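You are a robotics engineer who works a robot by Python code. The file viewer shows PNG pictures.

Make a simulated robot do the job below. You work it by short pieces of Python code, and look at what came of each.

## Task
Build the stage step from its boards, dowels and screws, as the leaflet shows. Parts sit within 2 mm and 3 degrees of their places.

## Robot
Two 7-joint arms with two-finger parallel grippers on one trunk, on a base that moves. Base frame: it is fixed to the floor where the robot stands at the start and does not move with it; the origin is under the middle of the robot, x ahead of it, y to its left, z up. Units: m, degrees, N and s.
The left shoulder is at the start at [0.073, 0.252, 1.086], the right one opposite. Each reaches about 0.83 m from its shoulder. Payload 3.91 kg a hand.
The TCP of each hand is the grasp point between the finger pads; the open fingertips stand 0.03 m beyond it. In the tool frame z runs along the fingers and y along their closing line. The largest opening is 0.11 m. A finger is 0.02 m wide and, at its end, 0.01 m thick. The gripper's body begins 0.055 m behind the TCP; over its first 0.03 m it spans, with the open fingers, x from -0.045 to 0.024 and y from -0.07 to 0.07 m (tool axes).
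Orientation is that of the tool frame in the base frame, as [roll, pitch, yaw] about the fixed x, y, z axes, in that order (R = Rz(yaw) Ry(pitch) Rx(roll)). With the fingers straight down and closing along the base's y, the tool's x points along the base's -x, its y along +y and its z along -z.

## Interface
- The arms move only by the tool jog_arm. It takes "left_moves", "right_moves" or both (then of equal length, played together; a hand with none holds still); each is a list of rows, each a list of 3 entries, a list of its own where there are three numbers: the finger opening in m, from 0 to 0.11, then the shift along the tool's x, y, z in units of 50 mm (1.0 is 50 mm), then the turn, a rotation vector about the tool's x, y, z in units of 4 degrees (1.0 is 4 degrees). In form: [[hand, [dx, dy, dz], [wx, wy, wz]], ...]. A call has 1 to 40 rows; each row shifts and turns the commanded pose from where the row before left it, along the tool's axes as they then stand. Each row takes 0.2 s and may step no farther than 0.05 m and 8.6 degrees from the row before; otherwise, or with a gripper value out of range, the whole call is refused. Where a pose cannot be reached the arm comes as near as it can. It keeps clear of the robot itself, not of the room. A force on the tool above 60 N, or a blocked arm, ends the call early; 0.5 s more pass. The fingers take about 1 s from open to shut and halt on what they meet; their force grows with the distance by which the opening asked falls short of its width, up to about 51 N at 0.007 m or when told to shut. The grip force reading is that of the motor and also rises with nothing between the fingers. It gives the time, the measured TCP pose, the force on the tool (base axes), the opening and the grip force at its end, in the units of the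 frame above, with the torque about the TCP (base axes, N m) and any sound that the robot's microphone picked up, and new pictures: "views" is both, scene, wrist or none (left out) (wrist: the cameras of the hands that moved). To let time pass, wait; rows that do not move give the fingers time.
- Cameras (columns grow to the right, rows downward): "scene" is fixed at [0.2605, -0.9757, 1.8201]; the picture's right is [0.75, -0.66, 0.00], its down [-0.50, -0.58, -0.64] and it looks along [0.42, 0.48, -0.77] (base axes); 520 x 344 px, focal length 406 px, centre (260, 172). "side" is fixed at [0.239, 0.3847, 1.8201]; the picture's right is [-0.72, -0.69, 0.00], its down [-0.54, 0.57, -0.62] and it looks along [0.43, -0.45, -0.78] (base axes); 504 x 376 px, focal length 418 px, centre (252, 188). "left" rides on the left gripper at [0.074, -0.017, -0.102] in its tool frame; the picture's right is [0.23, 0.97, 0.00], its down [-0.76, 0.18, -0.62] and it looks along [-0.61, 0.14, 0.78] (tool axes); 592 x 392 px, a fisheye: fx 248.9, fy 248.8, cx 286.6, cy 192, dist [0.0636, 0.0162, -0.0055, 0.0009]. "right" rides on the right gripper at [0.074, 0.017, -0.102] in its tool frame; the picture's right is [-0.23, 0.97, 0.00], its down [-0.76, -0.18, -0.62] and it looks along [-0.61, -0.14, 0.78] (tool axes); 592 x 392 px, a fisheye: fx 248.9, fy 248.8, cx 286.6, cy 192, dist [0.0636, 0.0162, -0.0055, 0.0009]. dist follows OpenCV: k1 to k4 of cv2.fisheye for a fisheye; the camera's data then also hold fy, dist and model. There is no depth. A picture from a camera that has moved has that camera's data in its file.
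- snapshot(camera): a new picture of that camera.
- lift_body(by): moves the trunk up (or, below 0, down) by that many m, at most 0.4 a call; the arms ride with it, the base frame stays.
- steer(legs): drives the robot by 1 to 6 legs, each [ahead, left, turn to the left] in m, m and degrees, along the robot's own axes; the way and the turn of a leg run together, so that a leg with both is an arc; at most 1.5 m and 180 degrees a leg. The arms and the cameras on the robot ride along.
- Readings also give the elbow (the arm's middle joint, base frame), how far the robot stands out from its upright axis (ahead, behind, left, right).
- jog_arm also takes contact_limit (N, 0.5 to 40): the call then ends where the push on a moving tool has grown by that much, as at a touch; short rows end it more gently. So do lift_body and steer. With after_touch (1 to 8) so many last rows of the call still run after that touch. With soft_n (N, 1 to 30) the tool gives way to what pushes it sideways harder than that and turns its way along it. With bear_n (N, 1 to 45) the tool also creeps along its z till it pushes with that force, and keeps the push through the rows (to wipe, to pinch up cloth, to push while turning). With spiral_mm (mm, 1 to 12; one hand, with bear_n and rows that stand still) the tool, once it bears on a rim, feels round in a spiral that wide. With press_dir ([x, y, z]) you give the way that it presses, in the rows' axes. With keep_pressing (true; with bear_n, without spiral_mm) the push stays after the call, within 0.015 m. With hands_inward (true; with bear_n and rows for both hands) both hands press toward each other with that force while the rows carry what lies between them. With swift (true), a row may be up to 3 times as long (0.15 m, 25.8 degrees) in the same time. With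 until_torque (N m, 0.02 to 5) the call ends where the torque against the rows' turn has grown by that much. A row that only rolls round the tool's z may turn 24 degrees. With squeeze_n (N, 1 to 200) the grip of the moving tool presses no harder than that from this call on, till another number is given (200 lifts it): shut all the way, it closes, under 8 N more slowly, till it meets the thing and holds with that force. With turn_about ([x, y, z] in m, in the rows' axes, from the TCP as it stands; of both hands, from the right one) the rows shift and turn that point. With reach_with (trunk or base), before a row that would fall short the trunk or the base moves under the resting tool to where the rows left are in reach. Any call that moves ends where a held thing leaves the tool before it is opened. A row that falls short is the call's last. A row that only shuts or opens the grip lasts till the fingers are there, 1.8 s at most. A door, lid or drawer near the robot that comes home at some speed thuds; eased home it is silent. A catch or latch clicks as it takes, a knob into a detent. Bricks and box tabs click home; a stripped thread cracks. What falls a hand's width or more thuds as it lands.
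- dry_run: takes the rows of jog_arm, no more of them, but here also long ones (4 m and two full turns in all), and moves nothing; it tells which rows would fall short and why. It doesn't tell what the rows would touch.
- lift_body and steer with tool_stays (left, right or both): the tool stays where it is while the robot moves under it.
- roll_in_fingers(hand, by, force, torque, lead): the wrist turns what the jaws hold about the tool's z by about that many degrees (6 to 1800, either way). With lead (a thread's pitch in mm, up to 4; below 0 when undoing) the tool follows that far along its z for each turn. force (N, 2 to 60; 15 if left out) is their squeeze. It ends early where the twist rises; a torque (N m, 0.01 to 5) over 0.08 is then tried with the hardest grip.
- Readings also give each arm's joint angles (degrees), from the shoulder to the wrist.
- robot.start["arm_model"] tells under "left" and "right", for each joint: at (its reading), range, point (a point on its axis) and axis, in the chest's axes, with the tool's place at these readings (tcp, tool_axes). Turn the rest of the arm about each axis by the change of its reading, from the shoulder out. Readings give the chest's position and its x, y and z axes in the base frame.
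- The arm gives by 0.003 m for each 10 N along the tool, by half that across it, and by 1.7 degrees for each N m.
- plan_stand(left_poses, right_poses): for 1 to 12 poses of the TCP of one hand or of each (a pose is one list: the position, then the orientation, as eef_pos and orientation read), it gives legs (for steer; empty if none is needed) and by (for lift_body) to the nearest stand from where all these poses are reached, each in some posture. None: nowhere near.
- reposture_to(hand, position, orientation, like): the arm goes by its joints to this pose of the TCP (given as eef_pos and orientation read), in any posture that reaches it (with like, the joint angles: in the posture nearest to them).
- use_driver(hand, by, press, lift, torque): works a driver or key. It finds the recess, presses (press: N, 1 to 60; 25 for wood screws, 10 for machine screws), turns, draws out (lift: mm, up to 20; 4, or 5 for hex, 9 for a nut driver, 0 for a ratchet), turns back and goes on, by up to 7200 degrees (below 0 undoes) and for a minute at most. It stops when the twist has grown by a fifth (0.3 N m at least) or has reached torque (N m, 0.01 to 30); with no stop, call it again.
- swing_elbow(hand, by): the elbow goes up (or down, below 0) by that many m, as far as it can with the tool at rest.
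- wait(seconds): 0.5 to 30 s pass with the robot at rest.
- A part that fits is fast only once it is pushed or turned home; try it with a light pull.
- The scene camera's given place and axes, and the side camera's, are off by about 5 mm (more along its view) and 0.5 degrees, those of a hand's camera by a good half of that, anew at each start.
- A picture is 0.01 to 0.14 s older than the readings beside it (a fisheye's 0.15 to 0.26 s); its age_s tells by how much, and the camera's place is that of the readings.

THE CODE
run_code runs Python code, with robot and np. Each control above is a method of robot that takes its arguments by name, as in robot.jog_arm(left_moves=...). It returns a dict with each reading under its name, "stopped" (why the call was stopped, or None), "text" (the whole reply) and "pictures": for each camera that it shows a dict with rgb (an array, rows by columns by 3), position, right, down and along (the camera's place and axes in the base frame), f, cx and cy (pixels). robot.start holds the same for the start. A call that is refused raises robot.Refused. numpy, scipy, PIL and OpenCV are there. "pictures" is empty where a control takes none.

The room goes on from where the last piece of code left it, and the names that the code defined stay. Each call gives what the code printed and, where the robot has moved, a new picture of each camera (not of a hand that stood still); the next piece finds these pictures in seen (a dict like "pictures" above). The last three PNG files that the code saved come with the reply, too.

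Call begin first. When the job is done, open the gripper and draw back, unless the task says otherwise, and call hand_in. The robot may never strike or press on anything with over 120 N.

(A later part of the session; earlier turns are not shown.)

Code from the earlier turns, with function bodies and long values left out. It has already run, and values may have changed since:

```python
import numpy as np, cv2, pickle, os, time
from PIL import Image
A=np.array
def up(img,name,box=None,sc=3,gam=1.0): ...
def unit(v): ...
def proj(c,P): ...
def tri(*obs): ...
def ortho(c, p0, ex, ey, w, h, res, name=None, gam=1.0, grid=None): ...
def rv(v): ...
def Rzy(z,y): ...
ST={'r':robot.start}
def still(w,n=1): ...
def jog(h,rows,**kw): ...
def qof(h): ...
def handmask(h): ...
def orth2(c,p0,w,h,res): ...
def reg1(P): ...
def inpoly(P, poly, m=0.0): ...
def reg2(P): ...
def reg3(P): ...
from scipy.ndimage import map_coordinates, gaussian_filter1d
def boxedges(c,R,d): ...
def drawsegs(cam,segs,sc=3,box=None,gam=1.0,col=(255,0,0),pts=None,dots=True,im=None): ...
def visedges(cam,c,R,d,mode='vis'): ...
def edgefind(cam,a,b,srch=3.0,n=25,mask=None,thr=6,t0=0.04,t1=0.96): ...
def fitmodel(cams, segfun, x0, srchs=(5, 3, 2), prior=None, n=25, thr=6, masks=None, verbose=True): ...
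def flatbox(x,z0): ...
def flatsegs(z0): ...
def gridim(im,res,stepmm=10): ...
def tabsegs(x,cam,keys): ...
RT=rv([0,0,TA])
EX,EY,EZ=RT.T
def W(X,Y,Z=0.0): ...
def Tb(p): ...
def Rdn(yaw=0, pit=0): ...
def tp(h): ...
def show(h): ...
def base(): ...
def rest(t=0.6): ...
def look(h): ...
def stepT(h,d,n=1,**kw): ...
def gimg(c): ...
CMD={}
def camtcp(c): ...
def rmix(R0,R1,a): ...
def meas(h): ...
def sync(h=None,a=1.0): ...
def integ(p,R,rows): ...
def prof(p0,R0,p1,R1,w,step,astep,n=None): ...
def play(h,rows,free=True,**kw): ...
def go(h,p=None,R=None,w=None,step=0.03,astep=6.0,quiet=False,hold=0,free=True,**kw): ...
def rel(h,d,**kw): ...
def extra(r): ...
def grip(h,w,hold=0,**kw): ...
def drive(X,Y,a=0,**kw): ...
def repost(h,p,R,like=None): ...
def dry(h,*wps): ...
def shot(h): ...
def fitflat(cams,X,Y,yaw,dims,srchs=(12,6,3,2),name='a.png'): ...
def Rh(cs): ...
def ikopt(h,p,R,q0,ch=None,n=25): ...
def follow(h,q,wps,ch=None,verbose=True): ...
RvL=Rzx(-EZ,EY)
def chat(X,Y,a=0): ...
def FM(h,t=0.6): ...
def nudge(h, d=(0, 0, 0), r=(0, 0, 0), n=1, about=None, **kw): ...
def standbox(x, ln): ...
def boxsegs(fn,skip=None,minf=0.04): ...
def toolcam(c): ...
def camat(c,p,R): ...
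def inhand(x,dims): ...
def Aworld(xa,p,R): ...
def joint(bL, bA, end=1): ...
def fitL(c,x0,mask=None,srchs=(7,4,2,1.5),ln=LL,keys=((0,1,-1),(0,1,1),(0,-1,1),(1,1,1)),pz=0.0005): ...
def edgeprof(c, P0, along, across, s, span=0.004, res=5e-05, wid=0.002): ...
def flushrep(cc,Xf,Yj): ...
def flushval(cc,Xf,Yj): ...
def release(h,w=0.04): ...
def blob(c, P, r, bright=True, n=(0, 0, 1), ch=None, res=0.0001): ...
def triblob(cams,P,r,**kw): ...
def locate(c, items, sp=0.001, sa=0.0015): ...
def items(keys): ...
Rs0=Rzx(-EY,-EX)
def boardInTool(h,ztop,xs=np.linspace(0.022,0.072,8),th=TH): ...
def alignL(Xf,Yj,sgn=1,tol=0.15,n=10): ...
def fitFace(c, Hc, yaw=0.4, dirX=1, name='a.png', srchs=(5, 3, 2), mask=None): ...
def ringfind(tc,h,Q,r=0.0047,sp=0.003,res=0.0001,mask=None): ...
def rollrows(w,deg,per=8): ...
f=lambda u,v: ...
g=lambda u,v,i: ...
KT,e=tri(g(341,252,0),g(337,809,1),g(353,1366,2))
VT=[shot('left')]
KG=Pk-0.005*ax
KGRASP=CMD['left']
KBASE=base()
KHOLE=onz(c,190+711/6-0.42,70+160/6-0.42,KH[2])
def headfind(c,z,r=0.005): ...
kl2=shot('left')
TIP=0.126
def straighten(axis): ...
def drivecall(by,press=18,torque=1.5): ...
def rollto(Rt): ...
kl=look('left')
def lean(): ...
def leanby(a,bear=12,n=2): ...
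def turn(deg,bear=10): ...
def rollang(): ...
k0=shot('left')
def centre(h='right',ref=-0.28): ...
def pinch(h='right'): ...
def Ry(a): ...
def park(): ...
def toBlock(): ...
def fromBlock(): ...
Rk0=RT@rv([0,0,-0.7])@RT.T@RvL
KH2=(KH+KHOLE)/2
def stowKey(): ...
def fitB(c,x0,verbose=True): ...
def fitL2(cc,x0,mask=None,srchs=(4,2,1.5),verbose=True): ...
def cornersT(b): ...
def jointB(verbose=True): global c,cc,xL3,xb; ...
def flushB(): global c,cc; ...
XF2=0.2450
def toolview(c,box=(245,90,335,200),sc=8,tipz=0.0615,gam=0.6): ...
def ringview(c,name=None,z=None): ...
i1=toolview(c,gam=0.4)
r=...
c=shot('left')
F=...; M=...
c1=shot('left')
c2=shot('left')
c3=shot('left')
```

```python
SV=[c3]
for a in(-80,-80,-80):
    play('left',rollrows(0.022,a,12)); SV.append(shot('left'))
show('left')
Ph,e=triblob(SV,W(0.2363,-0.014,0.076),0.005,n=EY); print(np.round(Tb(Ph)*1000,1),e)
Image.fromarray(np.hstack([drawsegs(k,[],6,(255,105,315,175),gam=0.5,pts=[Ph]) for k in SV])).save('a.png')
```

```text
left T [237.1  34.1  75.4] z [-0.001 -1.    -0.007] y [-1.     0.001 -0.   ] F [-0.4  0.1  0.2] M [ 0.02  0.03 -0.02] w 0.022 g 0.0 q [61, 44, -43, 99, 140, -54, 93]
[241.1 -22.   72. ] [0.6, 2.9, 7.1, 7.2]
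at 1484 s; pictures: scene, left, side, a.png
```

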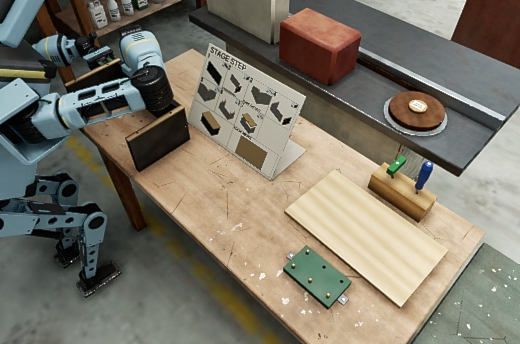

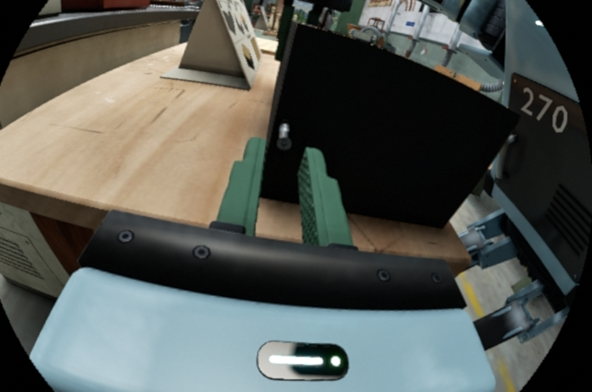

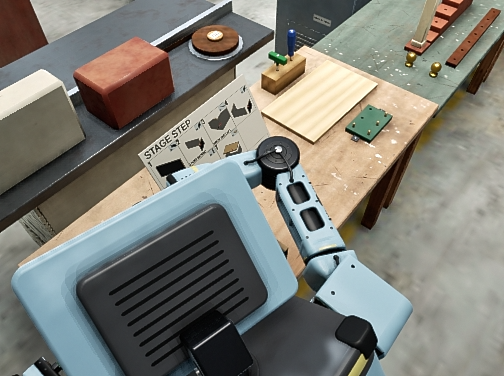

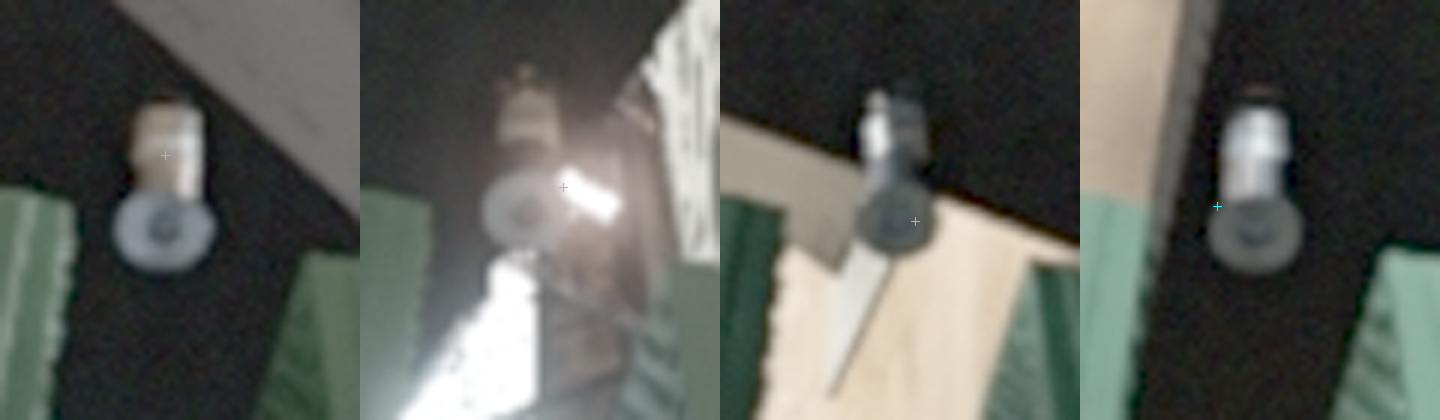

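```python
def px(x,y,box,sc): return ((x+0.5)/sc-0.5+box[0],(y+0.5)/sc-0.5+box[1])
Ph,e=tri(*[(k,*px(x,y,(255,105),6)) for k,(x,y) in zip(SV,[(165,230),(167,211),(176,217),(176,234)])]); print(np.round(Tb(Ph)*1000,1),e)
HEAD2=Ph.copy()
go('left',W(0.236,0.11,0.12),Rs0,quiet=True); go('left',W(0.236,0.14,0.22),Rdn(),quiet=True)
release('right'); rel('right',[0,0,0.07],step=0.012,quiet=True); rel('right',[0,0,0.09],quiet=True)
go('left',W(0.20,0.04,0.27),Rdn(-90),astep=8,quiet=True); go('left',W(0.195,-0.035,0.232),Rdn(-180),astep=8)
c=shot('left'); print(flushval(c,XF2,-0.0625)); up(c,'b.png',(240,10,400,150),6,gam=0.5)
print(np.round(RT.T@RvL,3),np.round(RT.T@Rk0,3),np.round(Tb(KH2),4),np.round(Tb(KHOLE),4),np.round(Tb(KT),4),np.round(Tb(KG),4) if np.shape(KG)==(3,) else KG,KGRASP,KBASE)
```

```text
[237.2 -13.4  74.8] [0.9, 1.4, 1.2, 0.9]
right T [ 236.  -220.   123.9] z [-0.002  0.    -1.   ] y [-1.     0.001  0.002] F [ 0.3 -0.4  0.2] M [0.02 0.01 0.03] w 0.0402 g 0.1 q [131, 36, -98, 109, 96, -85, -17]
go err 2.1mm 0.3deg left T [193.9 -33.2 231.7] z [-0.002  0.002 -1.   ] y [-0.004 -1.    -0.002] F [-0.4 -1.1 -0.6] M [ 0.02  0.01 -0.03] w 0.022 g 0.1 q [132, 22, -80, 106, 104, -101, -94]
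[-0.06, 0.71]
[[ 0.  1.  0.]
 [ 1.  0.  0.]
 [ 0.  0. -1.]] [[ 0.012  1.     0.   ]
 [ 1.    -0.012  0.   ]
 [ 0.     0.    -1.   ]] [ 0.5393 -1.0788  0.0702] [ 0.5392 -1.0789  0.0702] [ 0.5426 -1.0774  0.1359] [ 0.5429 -1.0773  0.1308] (array([ 1.0933, -0.6406,  0.9118]), array([[-0.0603,  0.9977, -0.0309],
       [ 0.9981,  0.0599, -0.0131],
       [-0.0112, -0.0316, -0.9994]])) [ -0.216   -1.0856 -22.3492]
at 1504 s; pictures: scene, right, left, side, b.png
```

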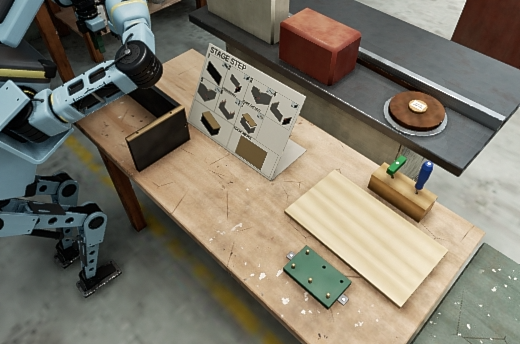

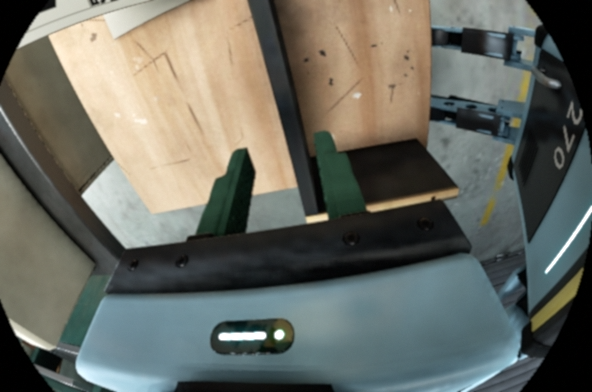

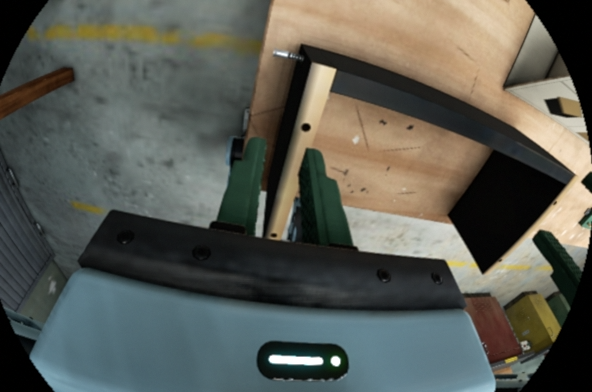

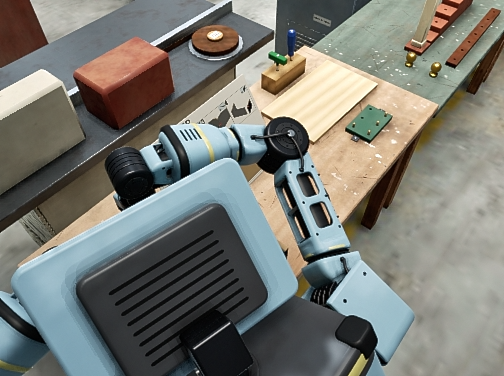

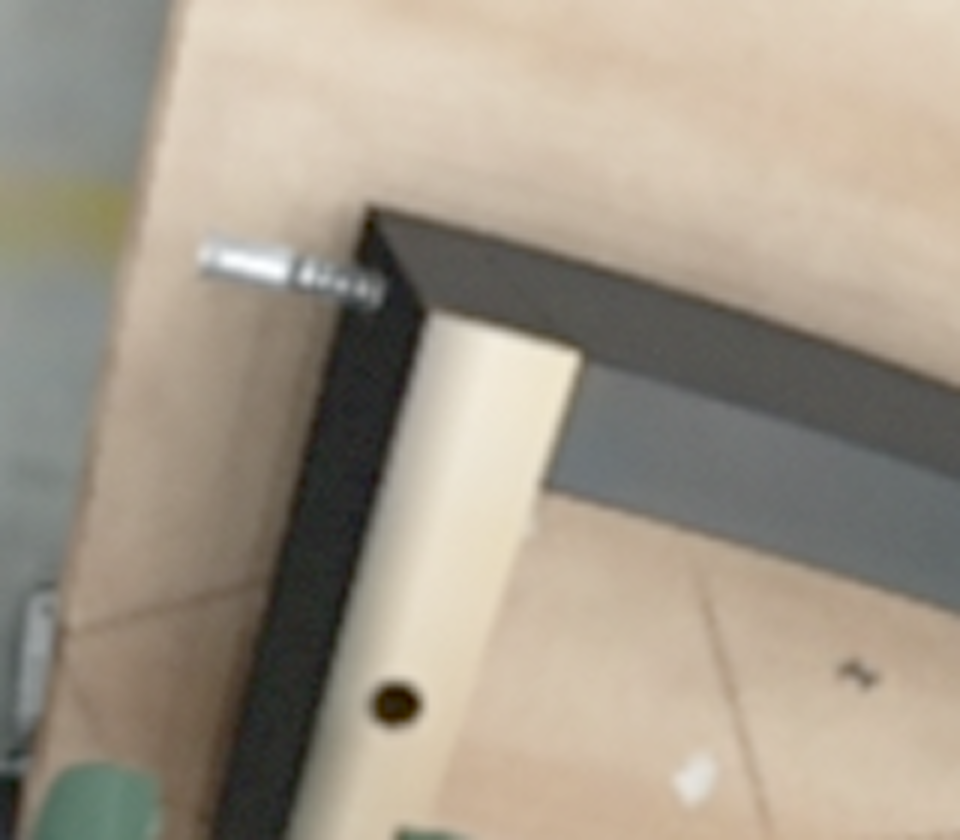

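```python
park(); b=base()
go('left',W(0.16,0.05,0.30),Rdn(-90),astep=8,quiet=True); go('left',W(b[0]+0.34,b[1]+0.19,0.33),Rdn(),astep=8)
drive(-0.40,-0.10)
toBlock(); show('left'); show('right')
dry('left',(W(0.35,-1.05,0.29),RvL),(W(0.541,-1.077,0.22),RvL),(W(0.541,-1.077,0.131),RvL))
```

```text
go err 1.8mm 0.2deg left T [ 94.5 106.1 329.9] z [ 0.002 -0.002 -1.   ] y [-0.001  1.    -0.002] F [-0.6 -0.9 -0.5] M [-0.02  0.    0.01] w 0.022 g 0.1 q [157, 49, -86, 125, 128, -101, 81]
base [-0.3961 -0.1    -0.0492] None
base [-0.4058 -1.0893 -0.4492] None
base [ -0.2221  -1.0876 -23.0492] None
left T [  166.2 -1041.3   329.5] z [-0.001 -0.002 -1.   ] y [ 0.39   0.921 -0.002] F [-0.1  0.3 -0.7] M [-0.03 -0.02  0.01] w 0.022 g 0.0 q [157, 49, -86, 125, 128, -101, 81]
right T [   -6.4 -1477.3   290.2] z [ 0.001  0.002 -1.   ] y [-0.92   0.392 -0.   ] F [ 0.9 -0.2  0.2] M [-0.05  0.01  0.04] w 0.0402 g 0.0 q [149, 65, -84, 129, 120, -106, -21]
5 8 10 every row is in reach
at 1529 s; pictures: scene, right, left, side
```

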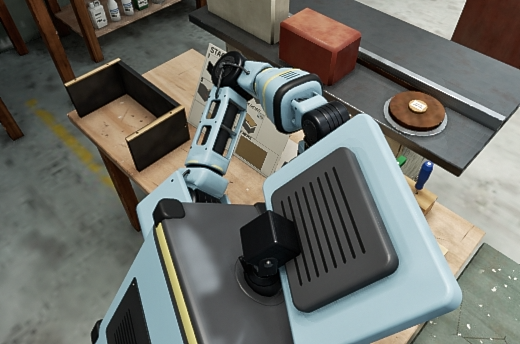

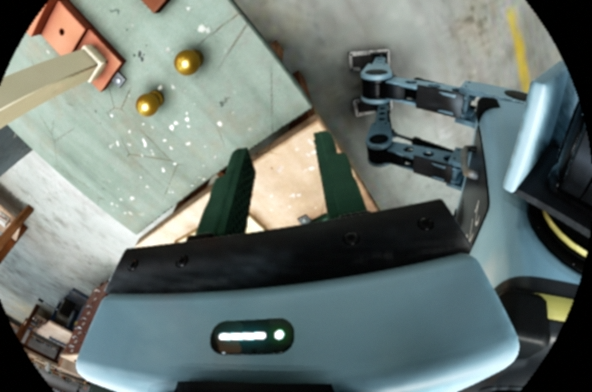

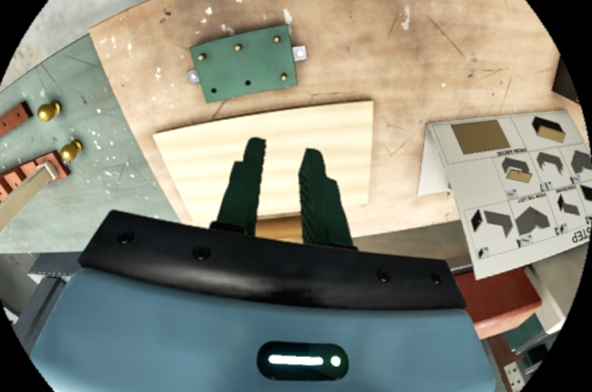

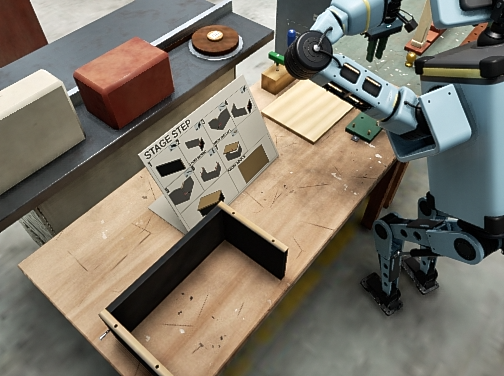

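```python
go('left',W(0.35,-1.05,0.29),RvL,w=0.108,quiet=True); VT.append(shot('left'))
KV=[]
for P in [(0.47,-1.07,0.24),(0.55,-1.09,0.235),(0.541,-1.077,0.19)]:
    go('left',W(*P),RvL,step=0.02,quiet=True); KV.append(shot('left'))
K,e=triblob(KV,KT,0.005); print(np.round(Tb(K)*1000,1),e)
ims=[gridim(ortho(k,K,-EY,-EX,0.1,0.1,0.0002,gam=0.7),0.0002) for k in KV]
Image.fromarray(np.hstack(ims)).save('a.png')
```

```text
go err 8.1mm 0.1deg left T [  542.  -1089.3   235.9] z [ 0. -0. -1.] y [ 1.    -0.003  0.   ] F [0.1 0.5 1.1] M [-0.01 -0.02 -0.01] w 0.1073 g 0.0 q [133, 10, -93, 13, 94, -101, -64]
  > left hand out of reach, approached as far as the arm can: row 6 (row 6: the arm is stretched; short by 0.008 m and 0.0 degrees)
[  540.4 -1076.4   136.9] [0.5, 0.8, 1.4]
at 1539 s; pictures: scene, left, side, a.png
```

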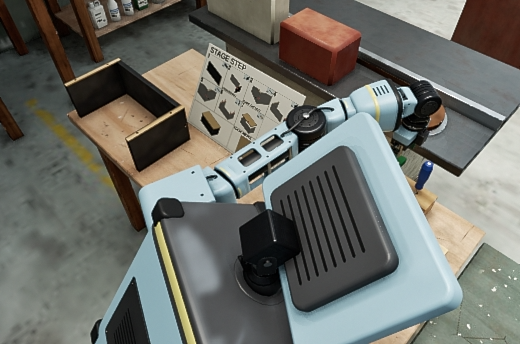

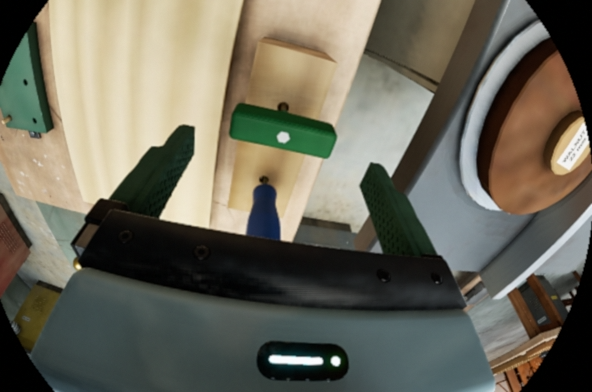

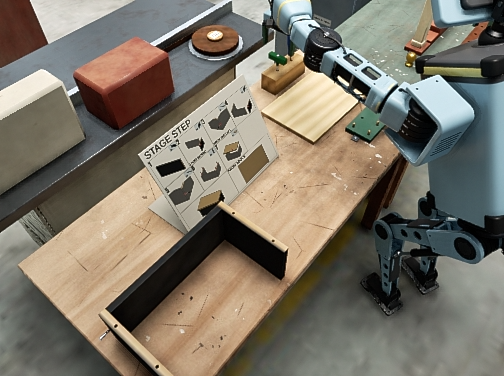

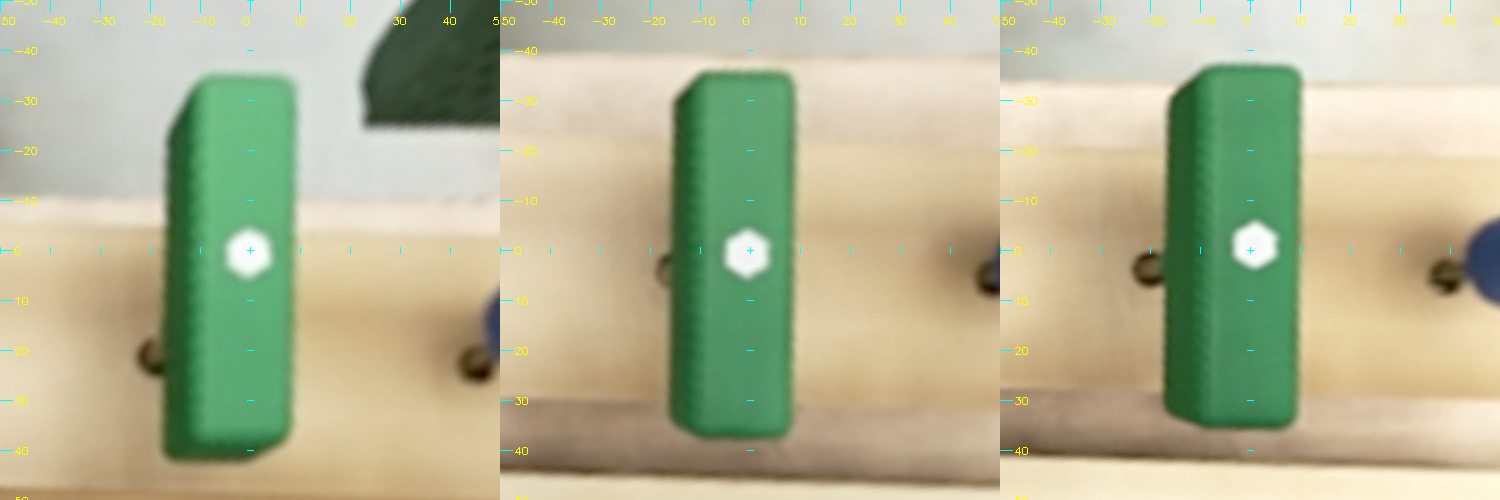

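```python
Rg=Rzy(RT@A([-0.012,-0.016,-1]),RT@rv([0,0,-0.7])@A([1,0,0])); Kt=W(0.5408,-1.0768,0.136)
go('left',Kt-Rg[:,2]*0.03,Rg,step=0.01,quiet=True); c=shot('left'); q1=headfind(c,0.03); print(q1*1000)
go('left',Kt+Rg[:,2]*0.005+Rg@A([q1[0],q1[1],0])*0.7,Rg,step=0.008,contact_limit=4); c=shot('left'); q2=headfind(c,-0.005); print(q2*1000)
up(c,'a.png',(130,60,450,280),4,gam=0.7); print(np.round(Tb(camtcp(c)[0])*1000,1))
```

```text
[-0.2052 -1.3183 30.    ]
go err 2.0mm 0.3deg left T [  538.  -1076.8   130.3] z [-0.014 -0.014 -1.   ] y [ 1.    -0.008 -0.014] F [-0.2  0.1 -0.2] M [ 0.    0.01 -0.02] w 0.1073 g 0.1 q [123, 23, -91, 37, 92, -91, -53]
[-0.3354  0.477  -5.    ]
[  539.6 -1076.7   131.9]
at 1543 s; pictures: scene, left, side, a.png
```

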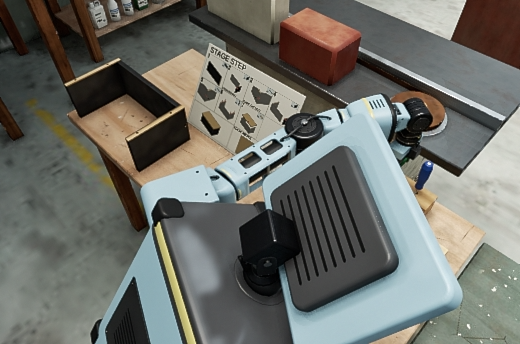

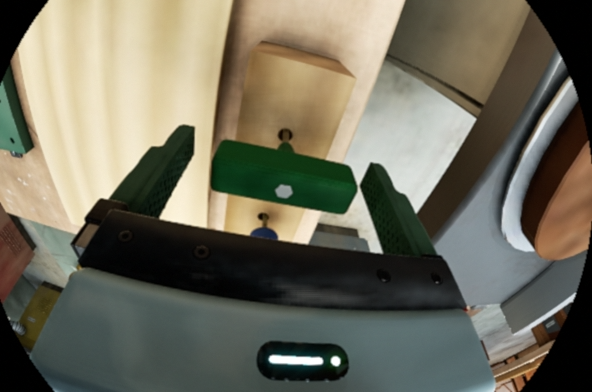

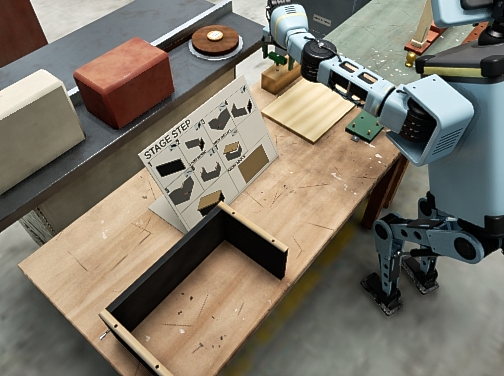

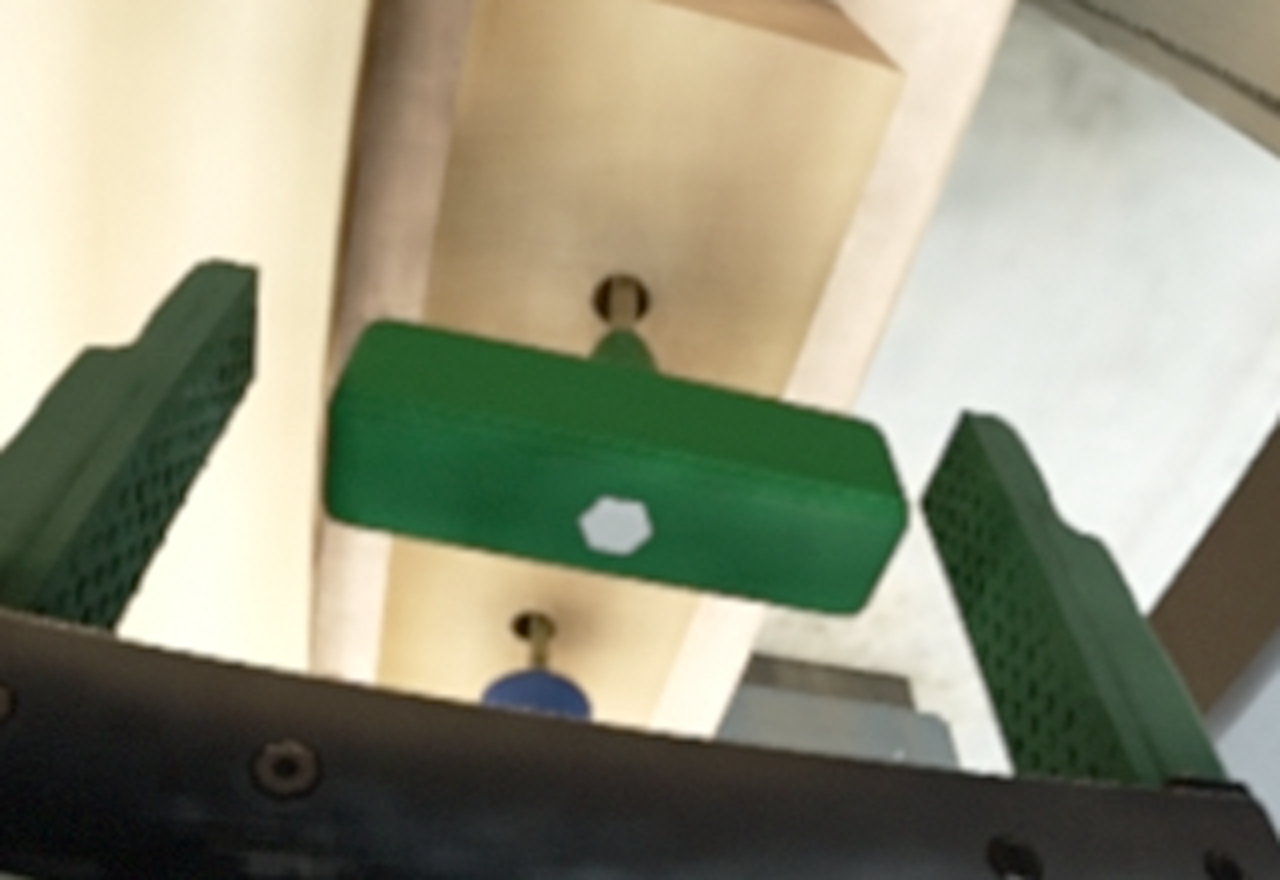

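```python
jog('left',still(0.085,2)+still(0.078,2)+still(0.072,2)); grip('left',0.0,hold=2); kg=shot('left')
KGRASP2=camtcp(kg); KCMD2=CMD['left']
r=nudge('left',(0,0,30),n=10,contact_limit=8); show('left'); extra(r)
r=nudge('left',(0,0,45),n=10,contact_limit=8); show('left'); extra(r)
go('left',W(0.40,-1.06,0.30),RvL,quiet=True); kn=shot('left')
def keyview(c,sc=6): return drawsegs(toolcam(c),[(A([0,0,0.04]),A([0,0,0.126]))],sc,(225,85,345,215),gam=0.6,pts=[A([0,0,0.126]),A([0,0,-0.005])])
Image.fromarray(np.hstack([keyview(kn),keyview(k0)])).save('a.png')
```

```text
left T [  538.  -1076.7   130.6] z [-0.014 -0.014 -1.   ] y [ 1.    -0.008 -0.014] F [ 0.6 -0.6 -0.6] M [-0.01 -0.02 -0.02] w 0.075 g 49.7 q [123, 23, -91, 37, 92, -91, -53]
left T [  539.6 -1077.5   160.3] z [-0.014 -0.014 -1.   ] y [ 1.    -0.01  -0.014] F [-1.1  0.7 -1.4] M [ 0.01 -0.01 -0.01] w 0.075 g 50.0 q [125, 22, -90, 36, 92, -94, -54]
left T [  538.  -1077.3   206.1] z [-0.011 -0.017 -1.   ] y [ 1.    -0.008 -0.01 ] F [ 0.7  0.3 -0.5] M [-0.01  0.    0.01] w 0.075 g 49.7 q [130, 20, -95, 32, 97, -97, -56]
at 1554 s; pictures: scene, left, side, a.png
```

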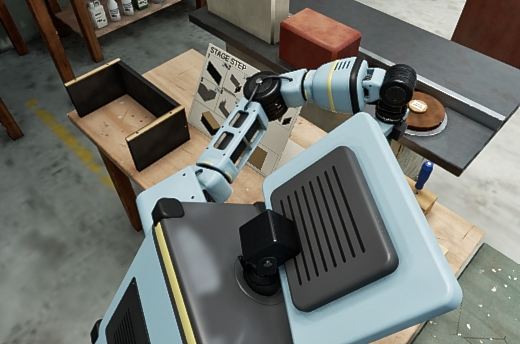

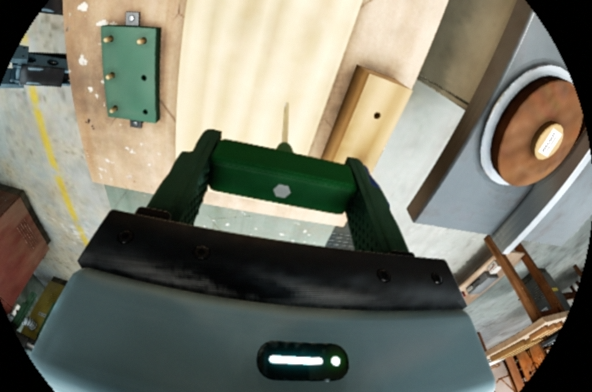

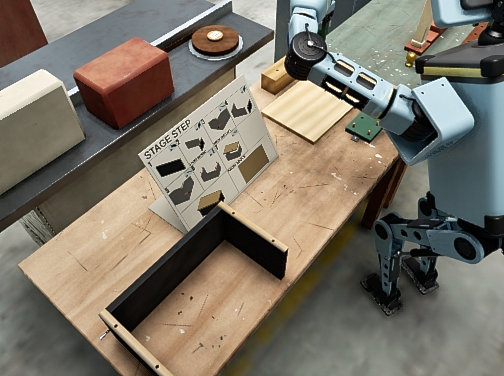

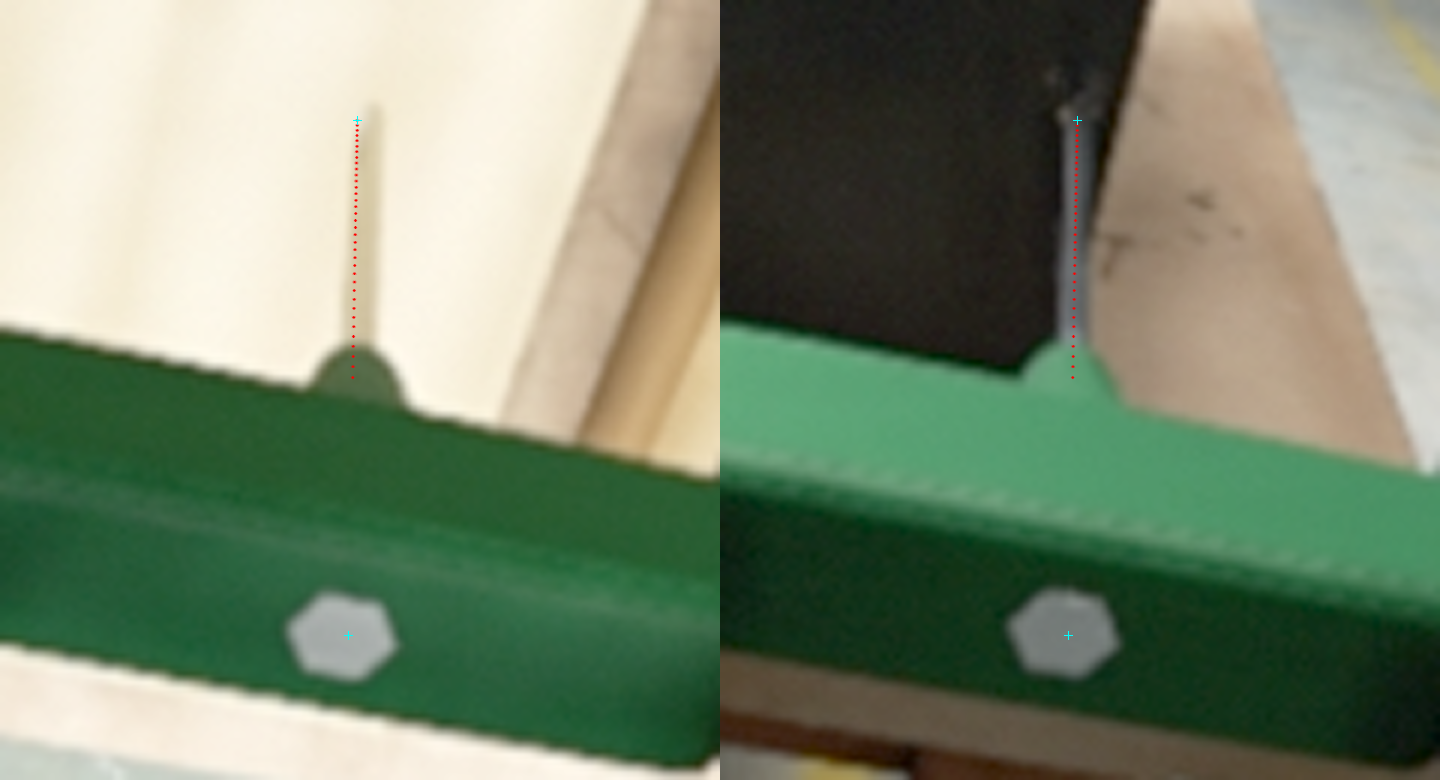

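```python
go('left',W(0.30,-1.05,0.31),Rdn(-50),quiet=True); kn2=shot('left')
go('left',W(0.17,-1.03,0.33),Rdn(-22),quiet=True); kn3=shot('left')
def keyview(c,sc=10): return drawsegs(toolcam(c),[(A([0,0,0.04]),A([0,0,0.126]))],sc,(270,92,300,160),gam=0.8,pts=[A([0,0,0.126]),A([0,0,-0.005])])
Image.fromarray(np.hstack([keyview(k) for k in (kl,kl2,kn,kn2,kn3)])).save('a.png')
```

```text
at 1559 s; pictures: scene, left, side, a.png
```

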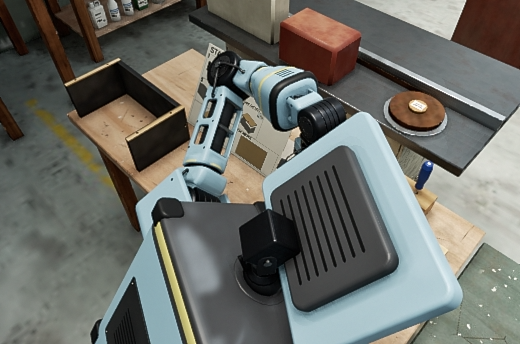

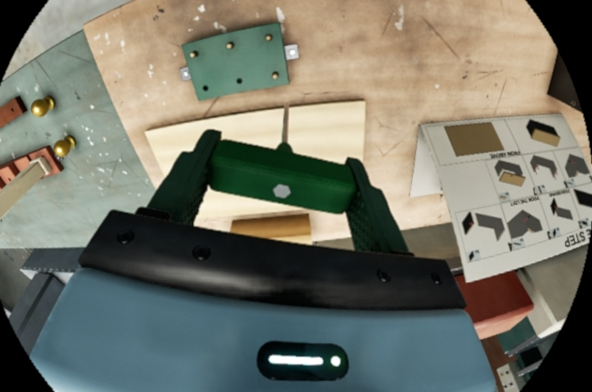

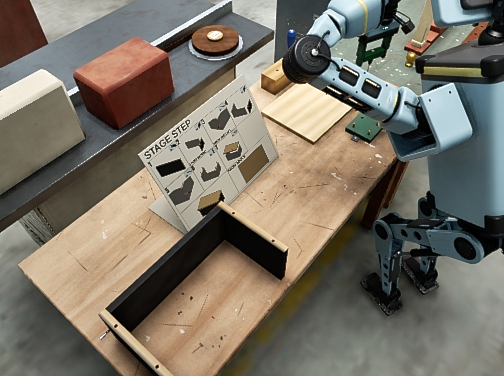

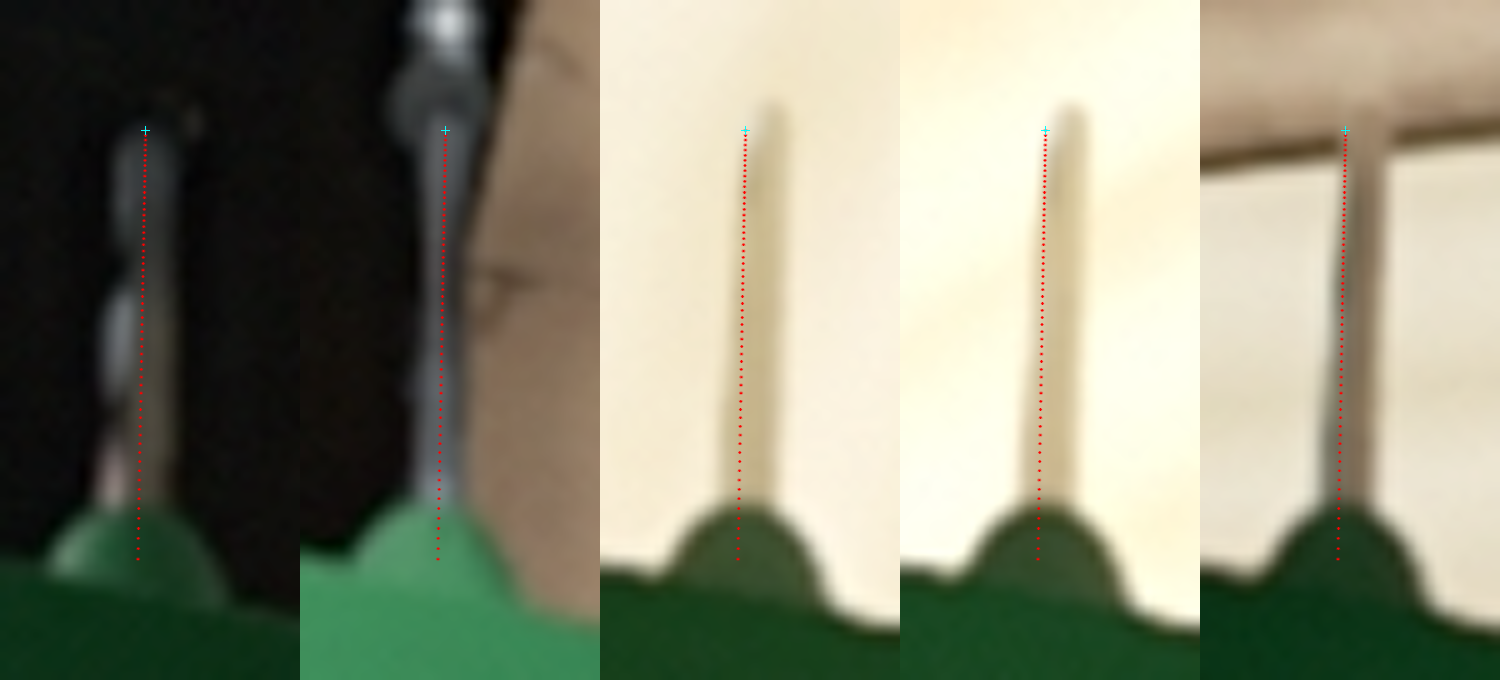

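```python
go('left',W(0.40,-1.06,0.30),RvL,quiet=True)
tipoff=A([0.001,0.0021,TIP]); kax=unit(tipoff-A([0,-0.0003,-0.005]))
# hand orientation that stands the key upright
Rk1=Rzy(RT@A([-kax[1],-kax[0],-1]),RT@rv([0,0,-0.7])@A([1,0,0])); print(RT.T@Rk1@kax)
go('left',KH2+EZ*0.03-Rk1@tipoff,Rk1,step=0.02); go('left',KH2+EZ*0.008-Rk1@tipoff,Rk1,step=0.008)
c=shot('left'); tc=toolcam(c); p0,R0=camtcp(c); hq=R0.T@(KH2-p0); hb,_=blob(tc,hq,0.004,bright=False); print(hq*1000,hb*1000)
Image.fromarray(drawsegs(tc,[],12,(265,80,305,130),gam=0.8,pts=[tipoff,tipoff+kax*0.008,hq])).save('a.png')
```

```text
[ 0.0001 -0.0002 -1.    ]
go err 2.7mm 0.3deg left T [  539.7 -1077.1   224.1] z [-0.016 -0.005 -1.   ] y [ 1.    -0.01  -0.016] F [ 0.4 -0.2 -0.3] M [ 0.    0.02 -0.01] w 0.075 g 49.0 q [131, 18, -93, 27, 95, -100, -58]
go err 1.4mm 0.3deg left T [  539.2 -1078.    203.1] z [-0.016 -0.005 -1.   ] y [ 1.    -0.01  -0.016] F [ 0.9 -0.9 -1.6] M [0.01 0.02 0.  ] w 0.075 g 49.0 q [129, 20, -92, 31, 94, -98, -56]
[ -0.8667   1.8882 132.8513] [  1.7611   2.9812 132.8513]
at 1566 s; pictures: scene, left, side, a.png
```

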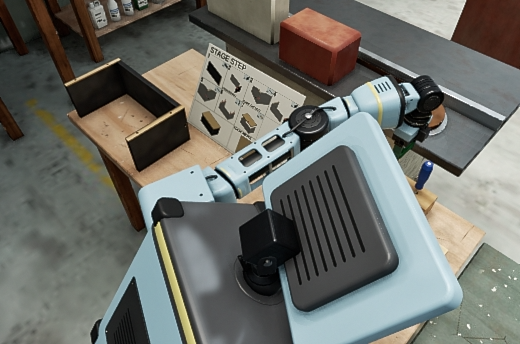

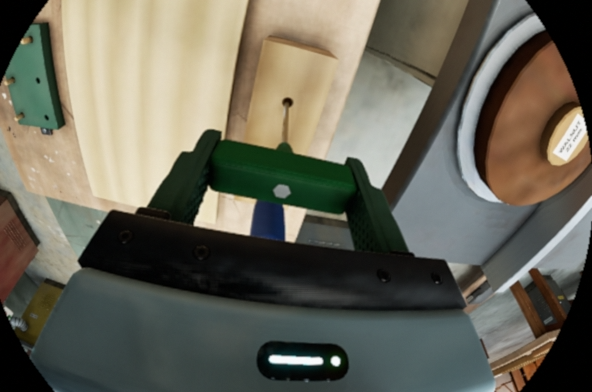

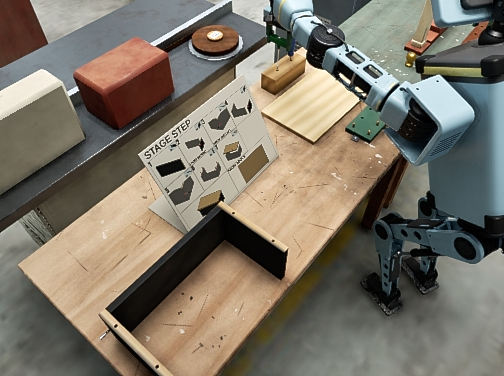

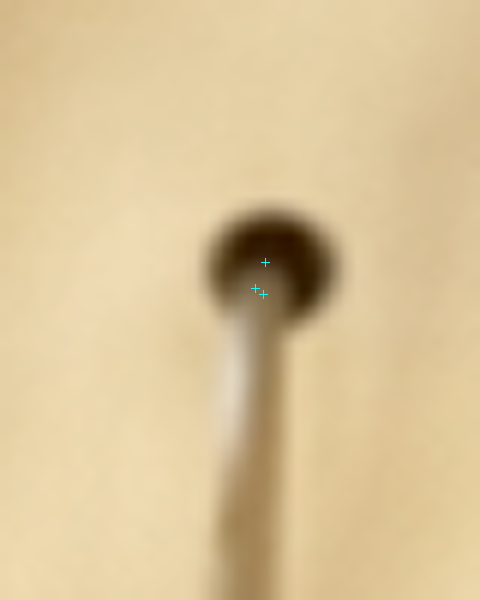

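```python
nudge('left',(0.3,0.3,0))
r=nudge('left',(0,0,-40),n=14,contact_limit=4); assert not r['stopped'],r['stopped']
z=Tb(CMD['left'][0])[2]; r=nudge('left',(0,0,(0.1315-z)*1000),n=20,contact_limit=4); show('left'); extra(r)
KSTOW=CMD['left']
def shaft(c,z=0.055):
    tc=toolcam(c); e=[]; 
    for zz in (0.052,0.056,0.060):
        P=A([0,0,zz]); t=np.arange(-0.008,0.008,0.0001); uv=proj(tc,P+t[:,None]*A([0,1.,0])); g=map_coordinates(c['rgb'].astype(np.float32).mean(2),[uv[:,1],uv[:,0]],order=1); e.append(g)
    return A(e)
k_a=shot('left')
jog('left',still(0.072,2)+still(0.078,2)+still(0.082,3)); k_b=shot('left')
p,R=CMD['left']; R2=Rzy(-EZ,R[:,1]); go('left',p,R2,free=False,quiet=True,astep=0.5); k_c=shot('left')
for k in(k_a,k_b,k_c): print(headfind(k,-0.005)*1000)
Image.fromarray(np.hstack([drawsegs(toolcam(k),[(A([0,0,0.03]),A([0,0,0.07]))],8,(255,115,315,210),gam=0.8,pts=[A([0,0,0.061]),A([0,0,-0.005])]) for k in(k_a,k_b,k_c)])).save('a.png')
```

```text
left T [  538.3 -1079.7   131.9] z [-0.016 -0.005 -1.   ] y [ 1.    -0.01  -0.016] F [ 0.7  0.6 -0.6] M [-0.04  0.03  0.01] w 0.075 g 49.3 q [123, 22, -93, 36, 94, -91, -54]
[-0.4697 -0.4351 -5.    ]
[ 0.4553  0.6346 -5.    ]
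[ 0.3483  0.7271 -5.    ]
at 1578 s; pictures: scene, left, side, a.png
```

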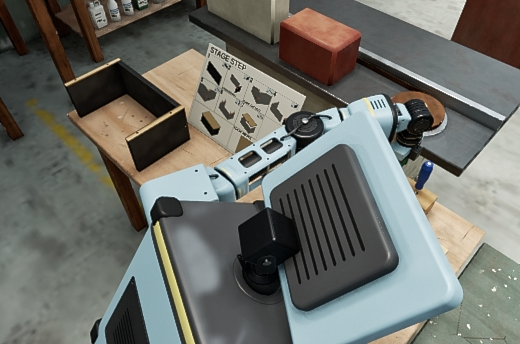

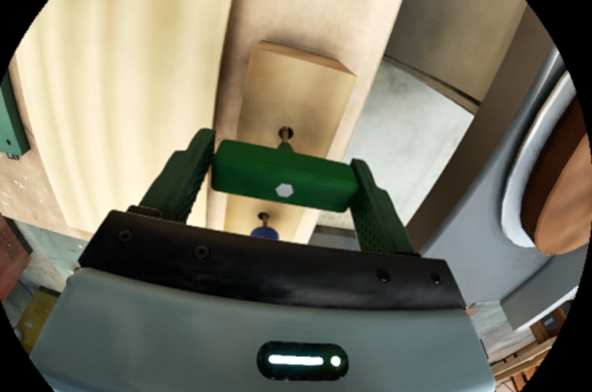

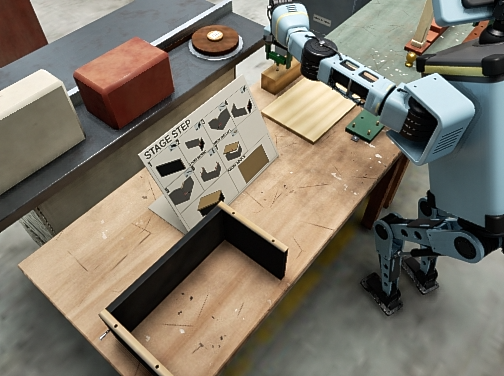

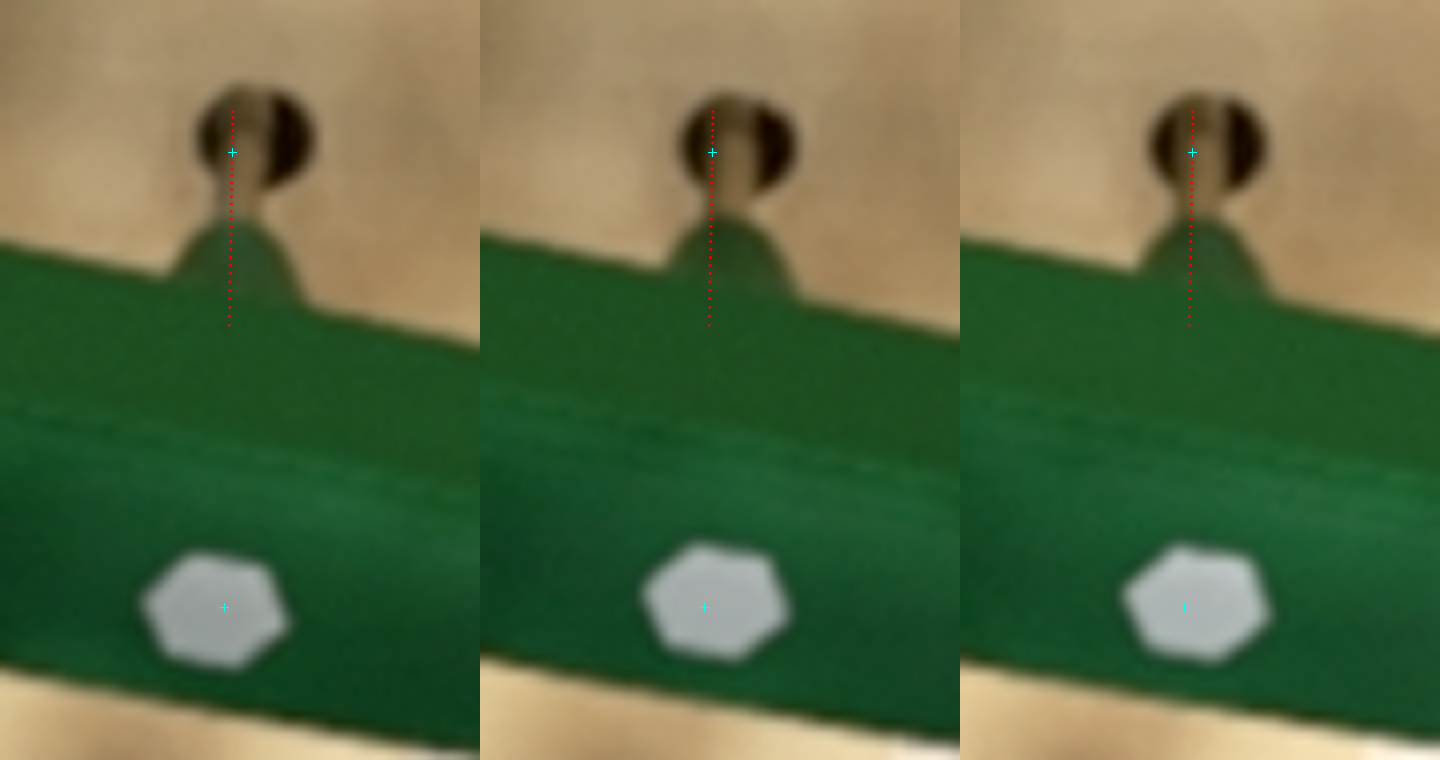

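```python
nudge('left',(0.8,0.3,0)); c=shot('left'); print(headfind(c,-0.005)*1000)
jog('left',still(0.078,2)+still(0.072,2)); grip('left',0.0,hold=2); kg=shot('left'); KCMD2=CMD['left']
r=nudge('left',(0,0,30),n=10,contact_limit=8); extra(r)
r=nudge('left',(0,0,45),n=10,contact_limit=8); show('left'); extra(r); kh=shot('left')
go('left',W(0.40,-1.06,0.30),RvL,quiet=True); kn4=shot('left'); print(headfind(kn4,-0.005)*1000)
Image.fromarray(np.hstack([keyview(k) for k in (kl,kn,kh,kn4)])).save('a.png')
```

```text
[ 1.2547 -0.7111 -5.    ]
left T [  540.  -1077.8   131.2] z [-0.    -0.002 -1.   ] y [ 1.   -0.01  0.  ] F [0.5 0.1 0. ] M [ 0.03 -0.02 -0.01] w 0.0753 g 49.4 q [123, 22, -93, 37, 93, -90, -53]
left T [  539.7 -1078.5   207.3] z [-0.    -0.002 -1.   ] y [ 1.   -0.01  0.  ] F [ 0.7  0.4 -0.2] M [ 0.    0.01 -0.01] w 0.0753 g 49.1 q [129, 20, -91, 33, 92, -98, -55]
[ 0.8341 -0.4408 -5.    ]
at 1589 s; pictures: scene, left, side, a.png
```

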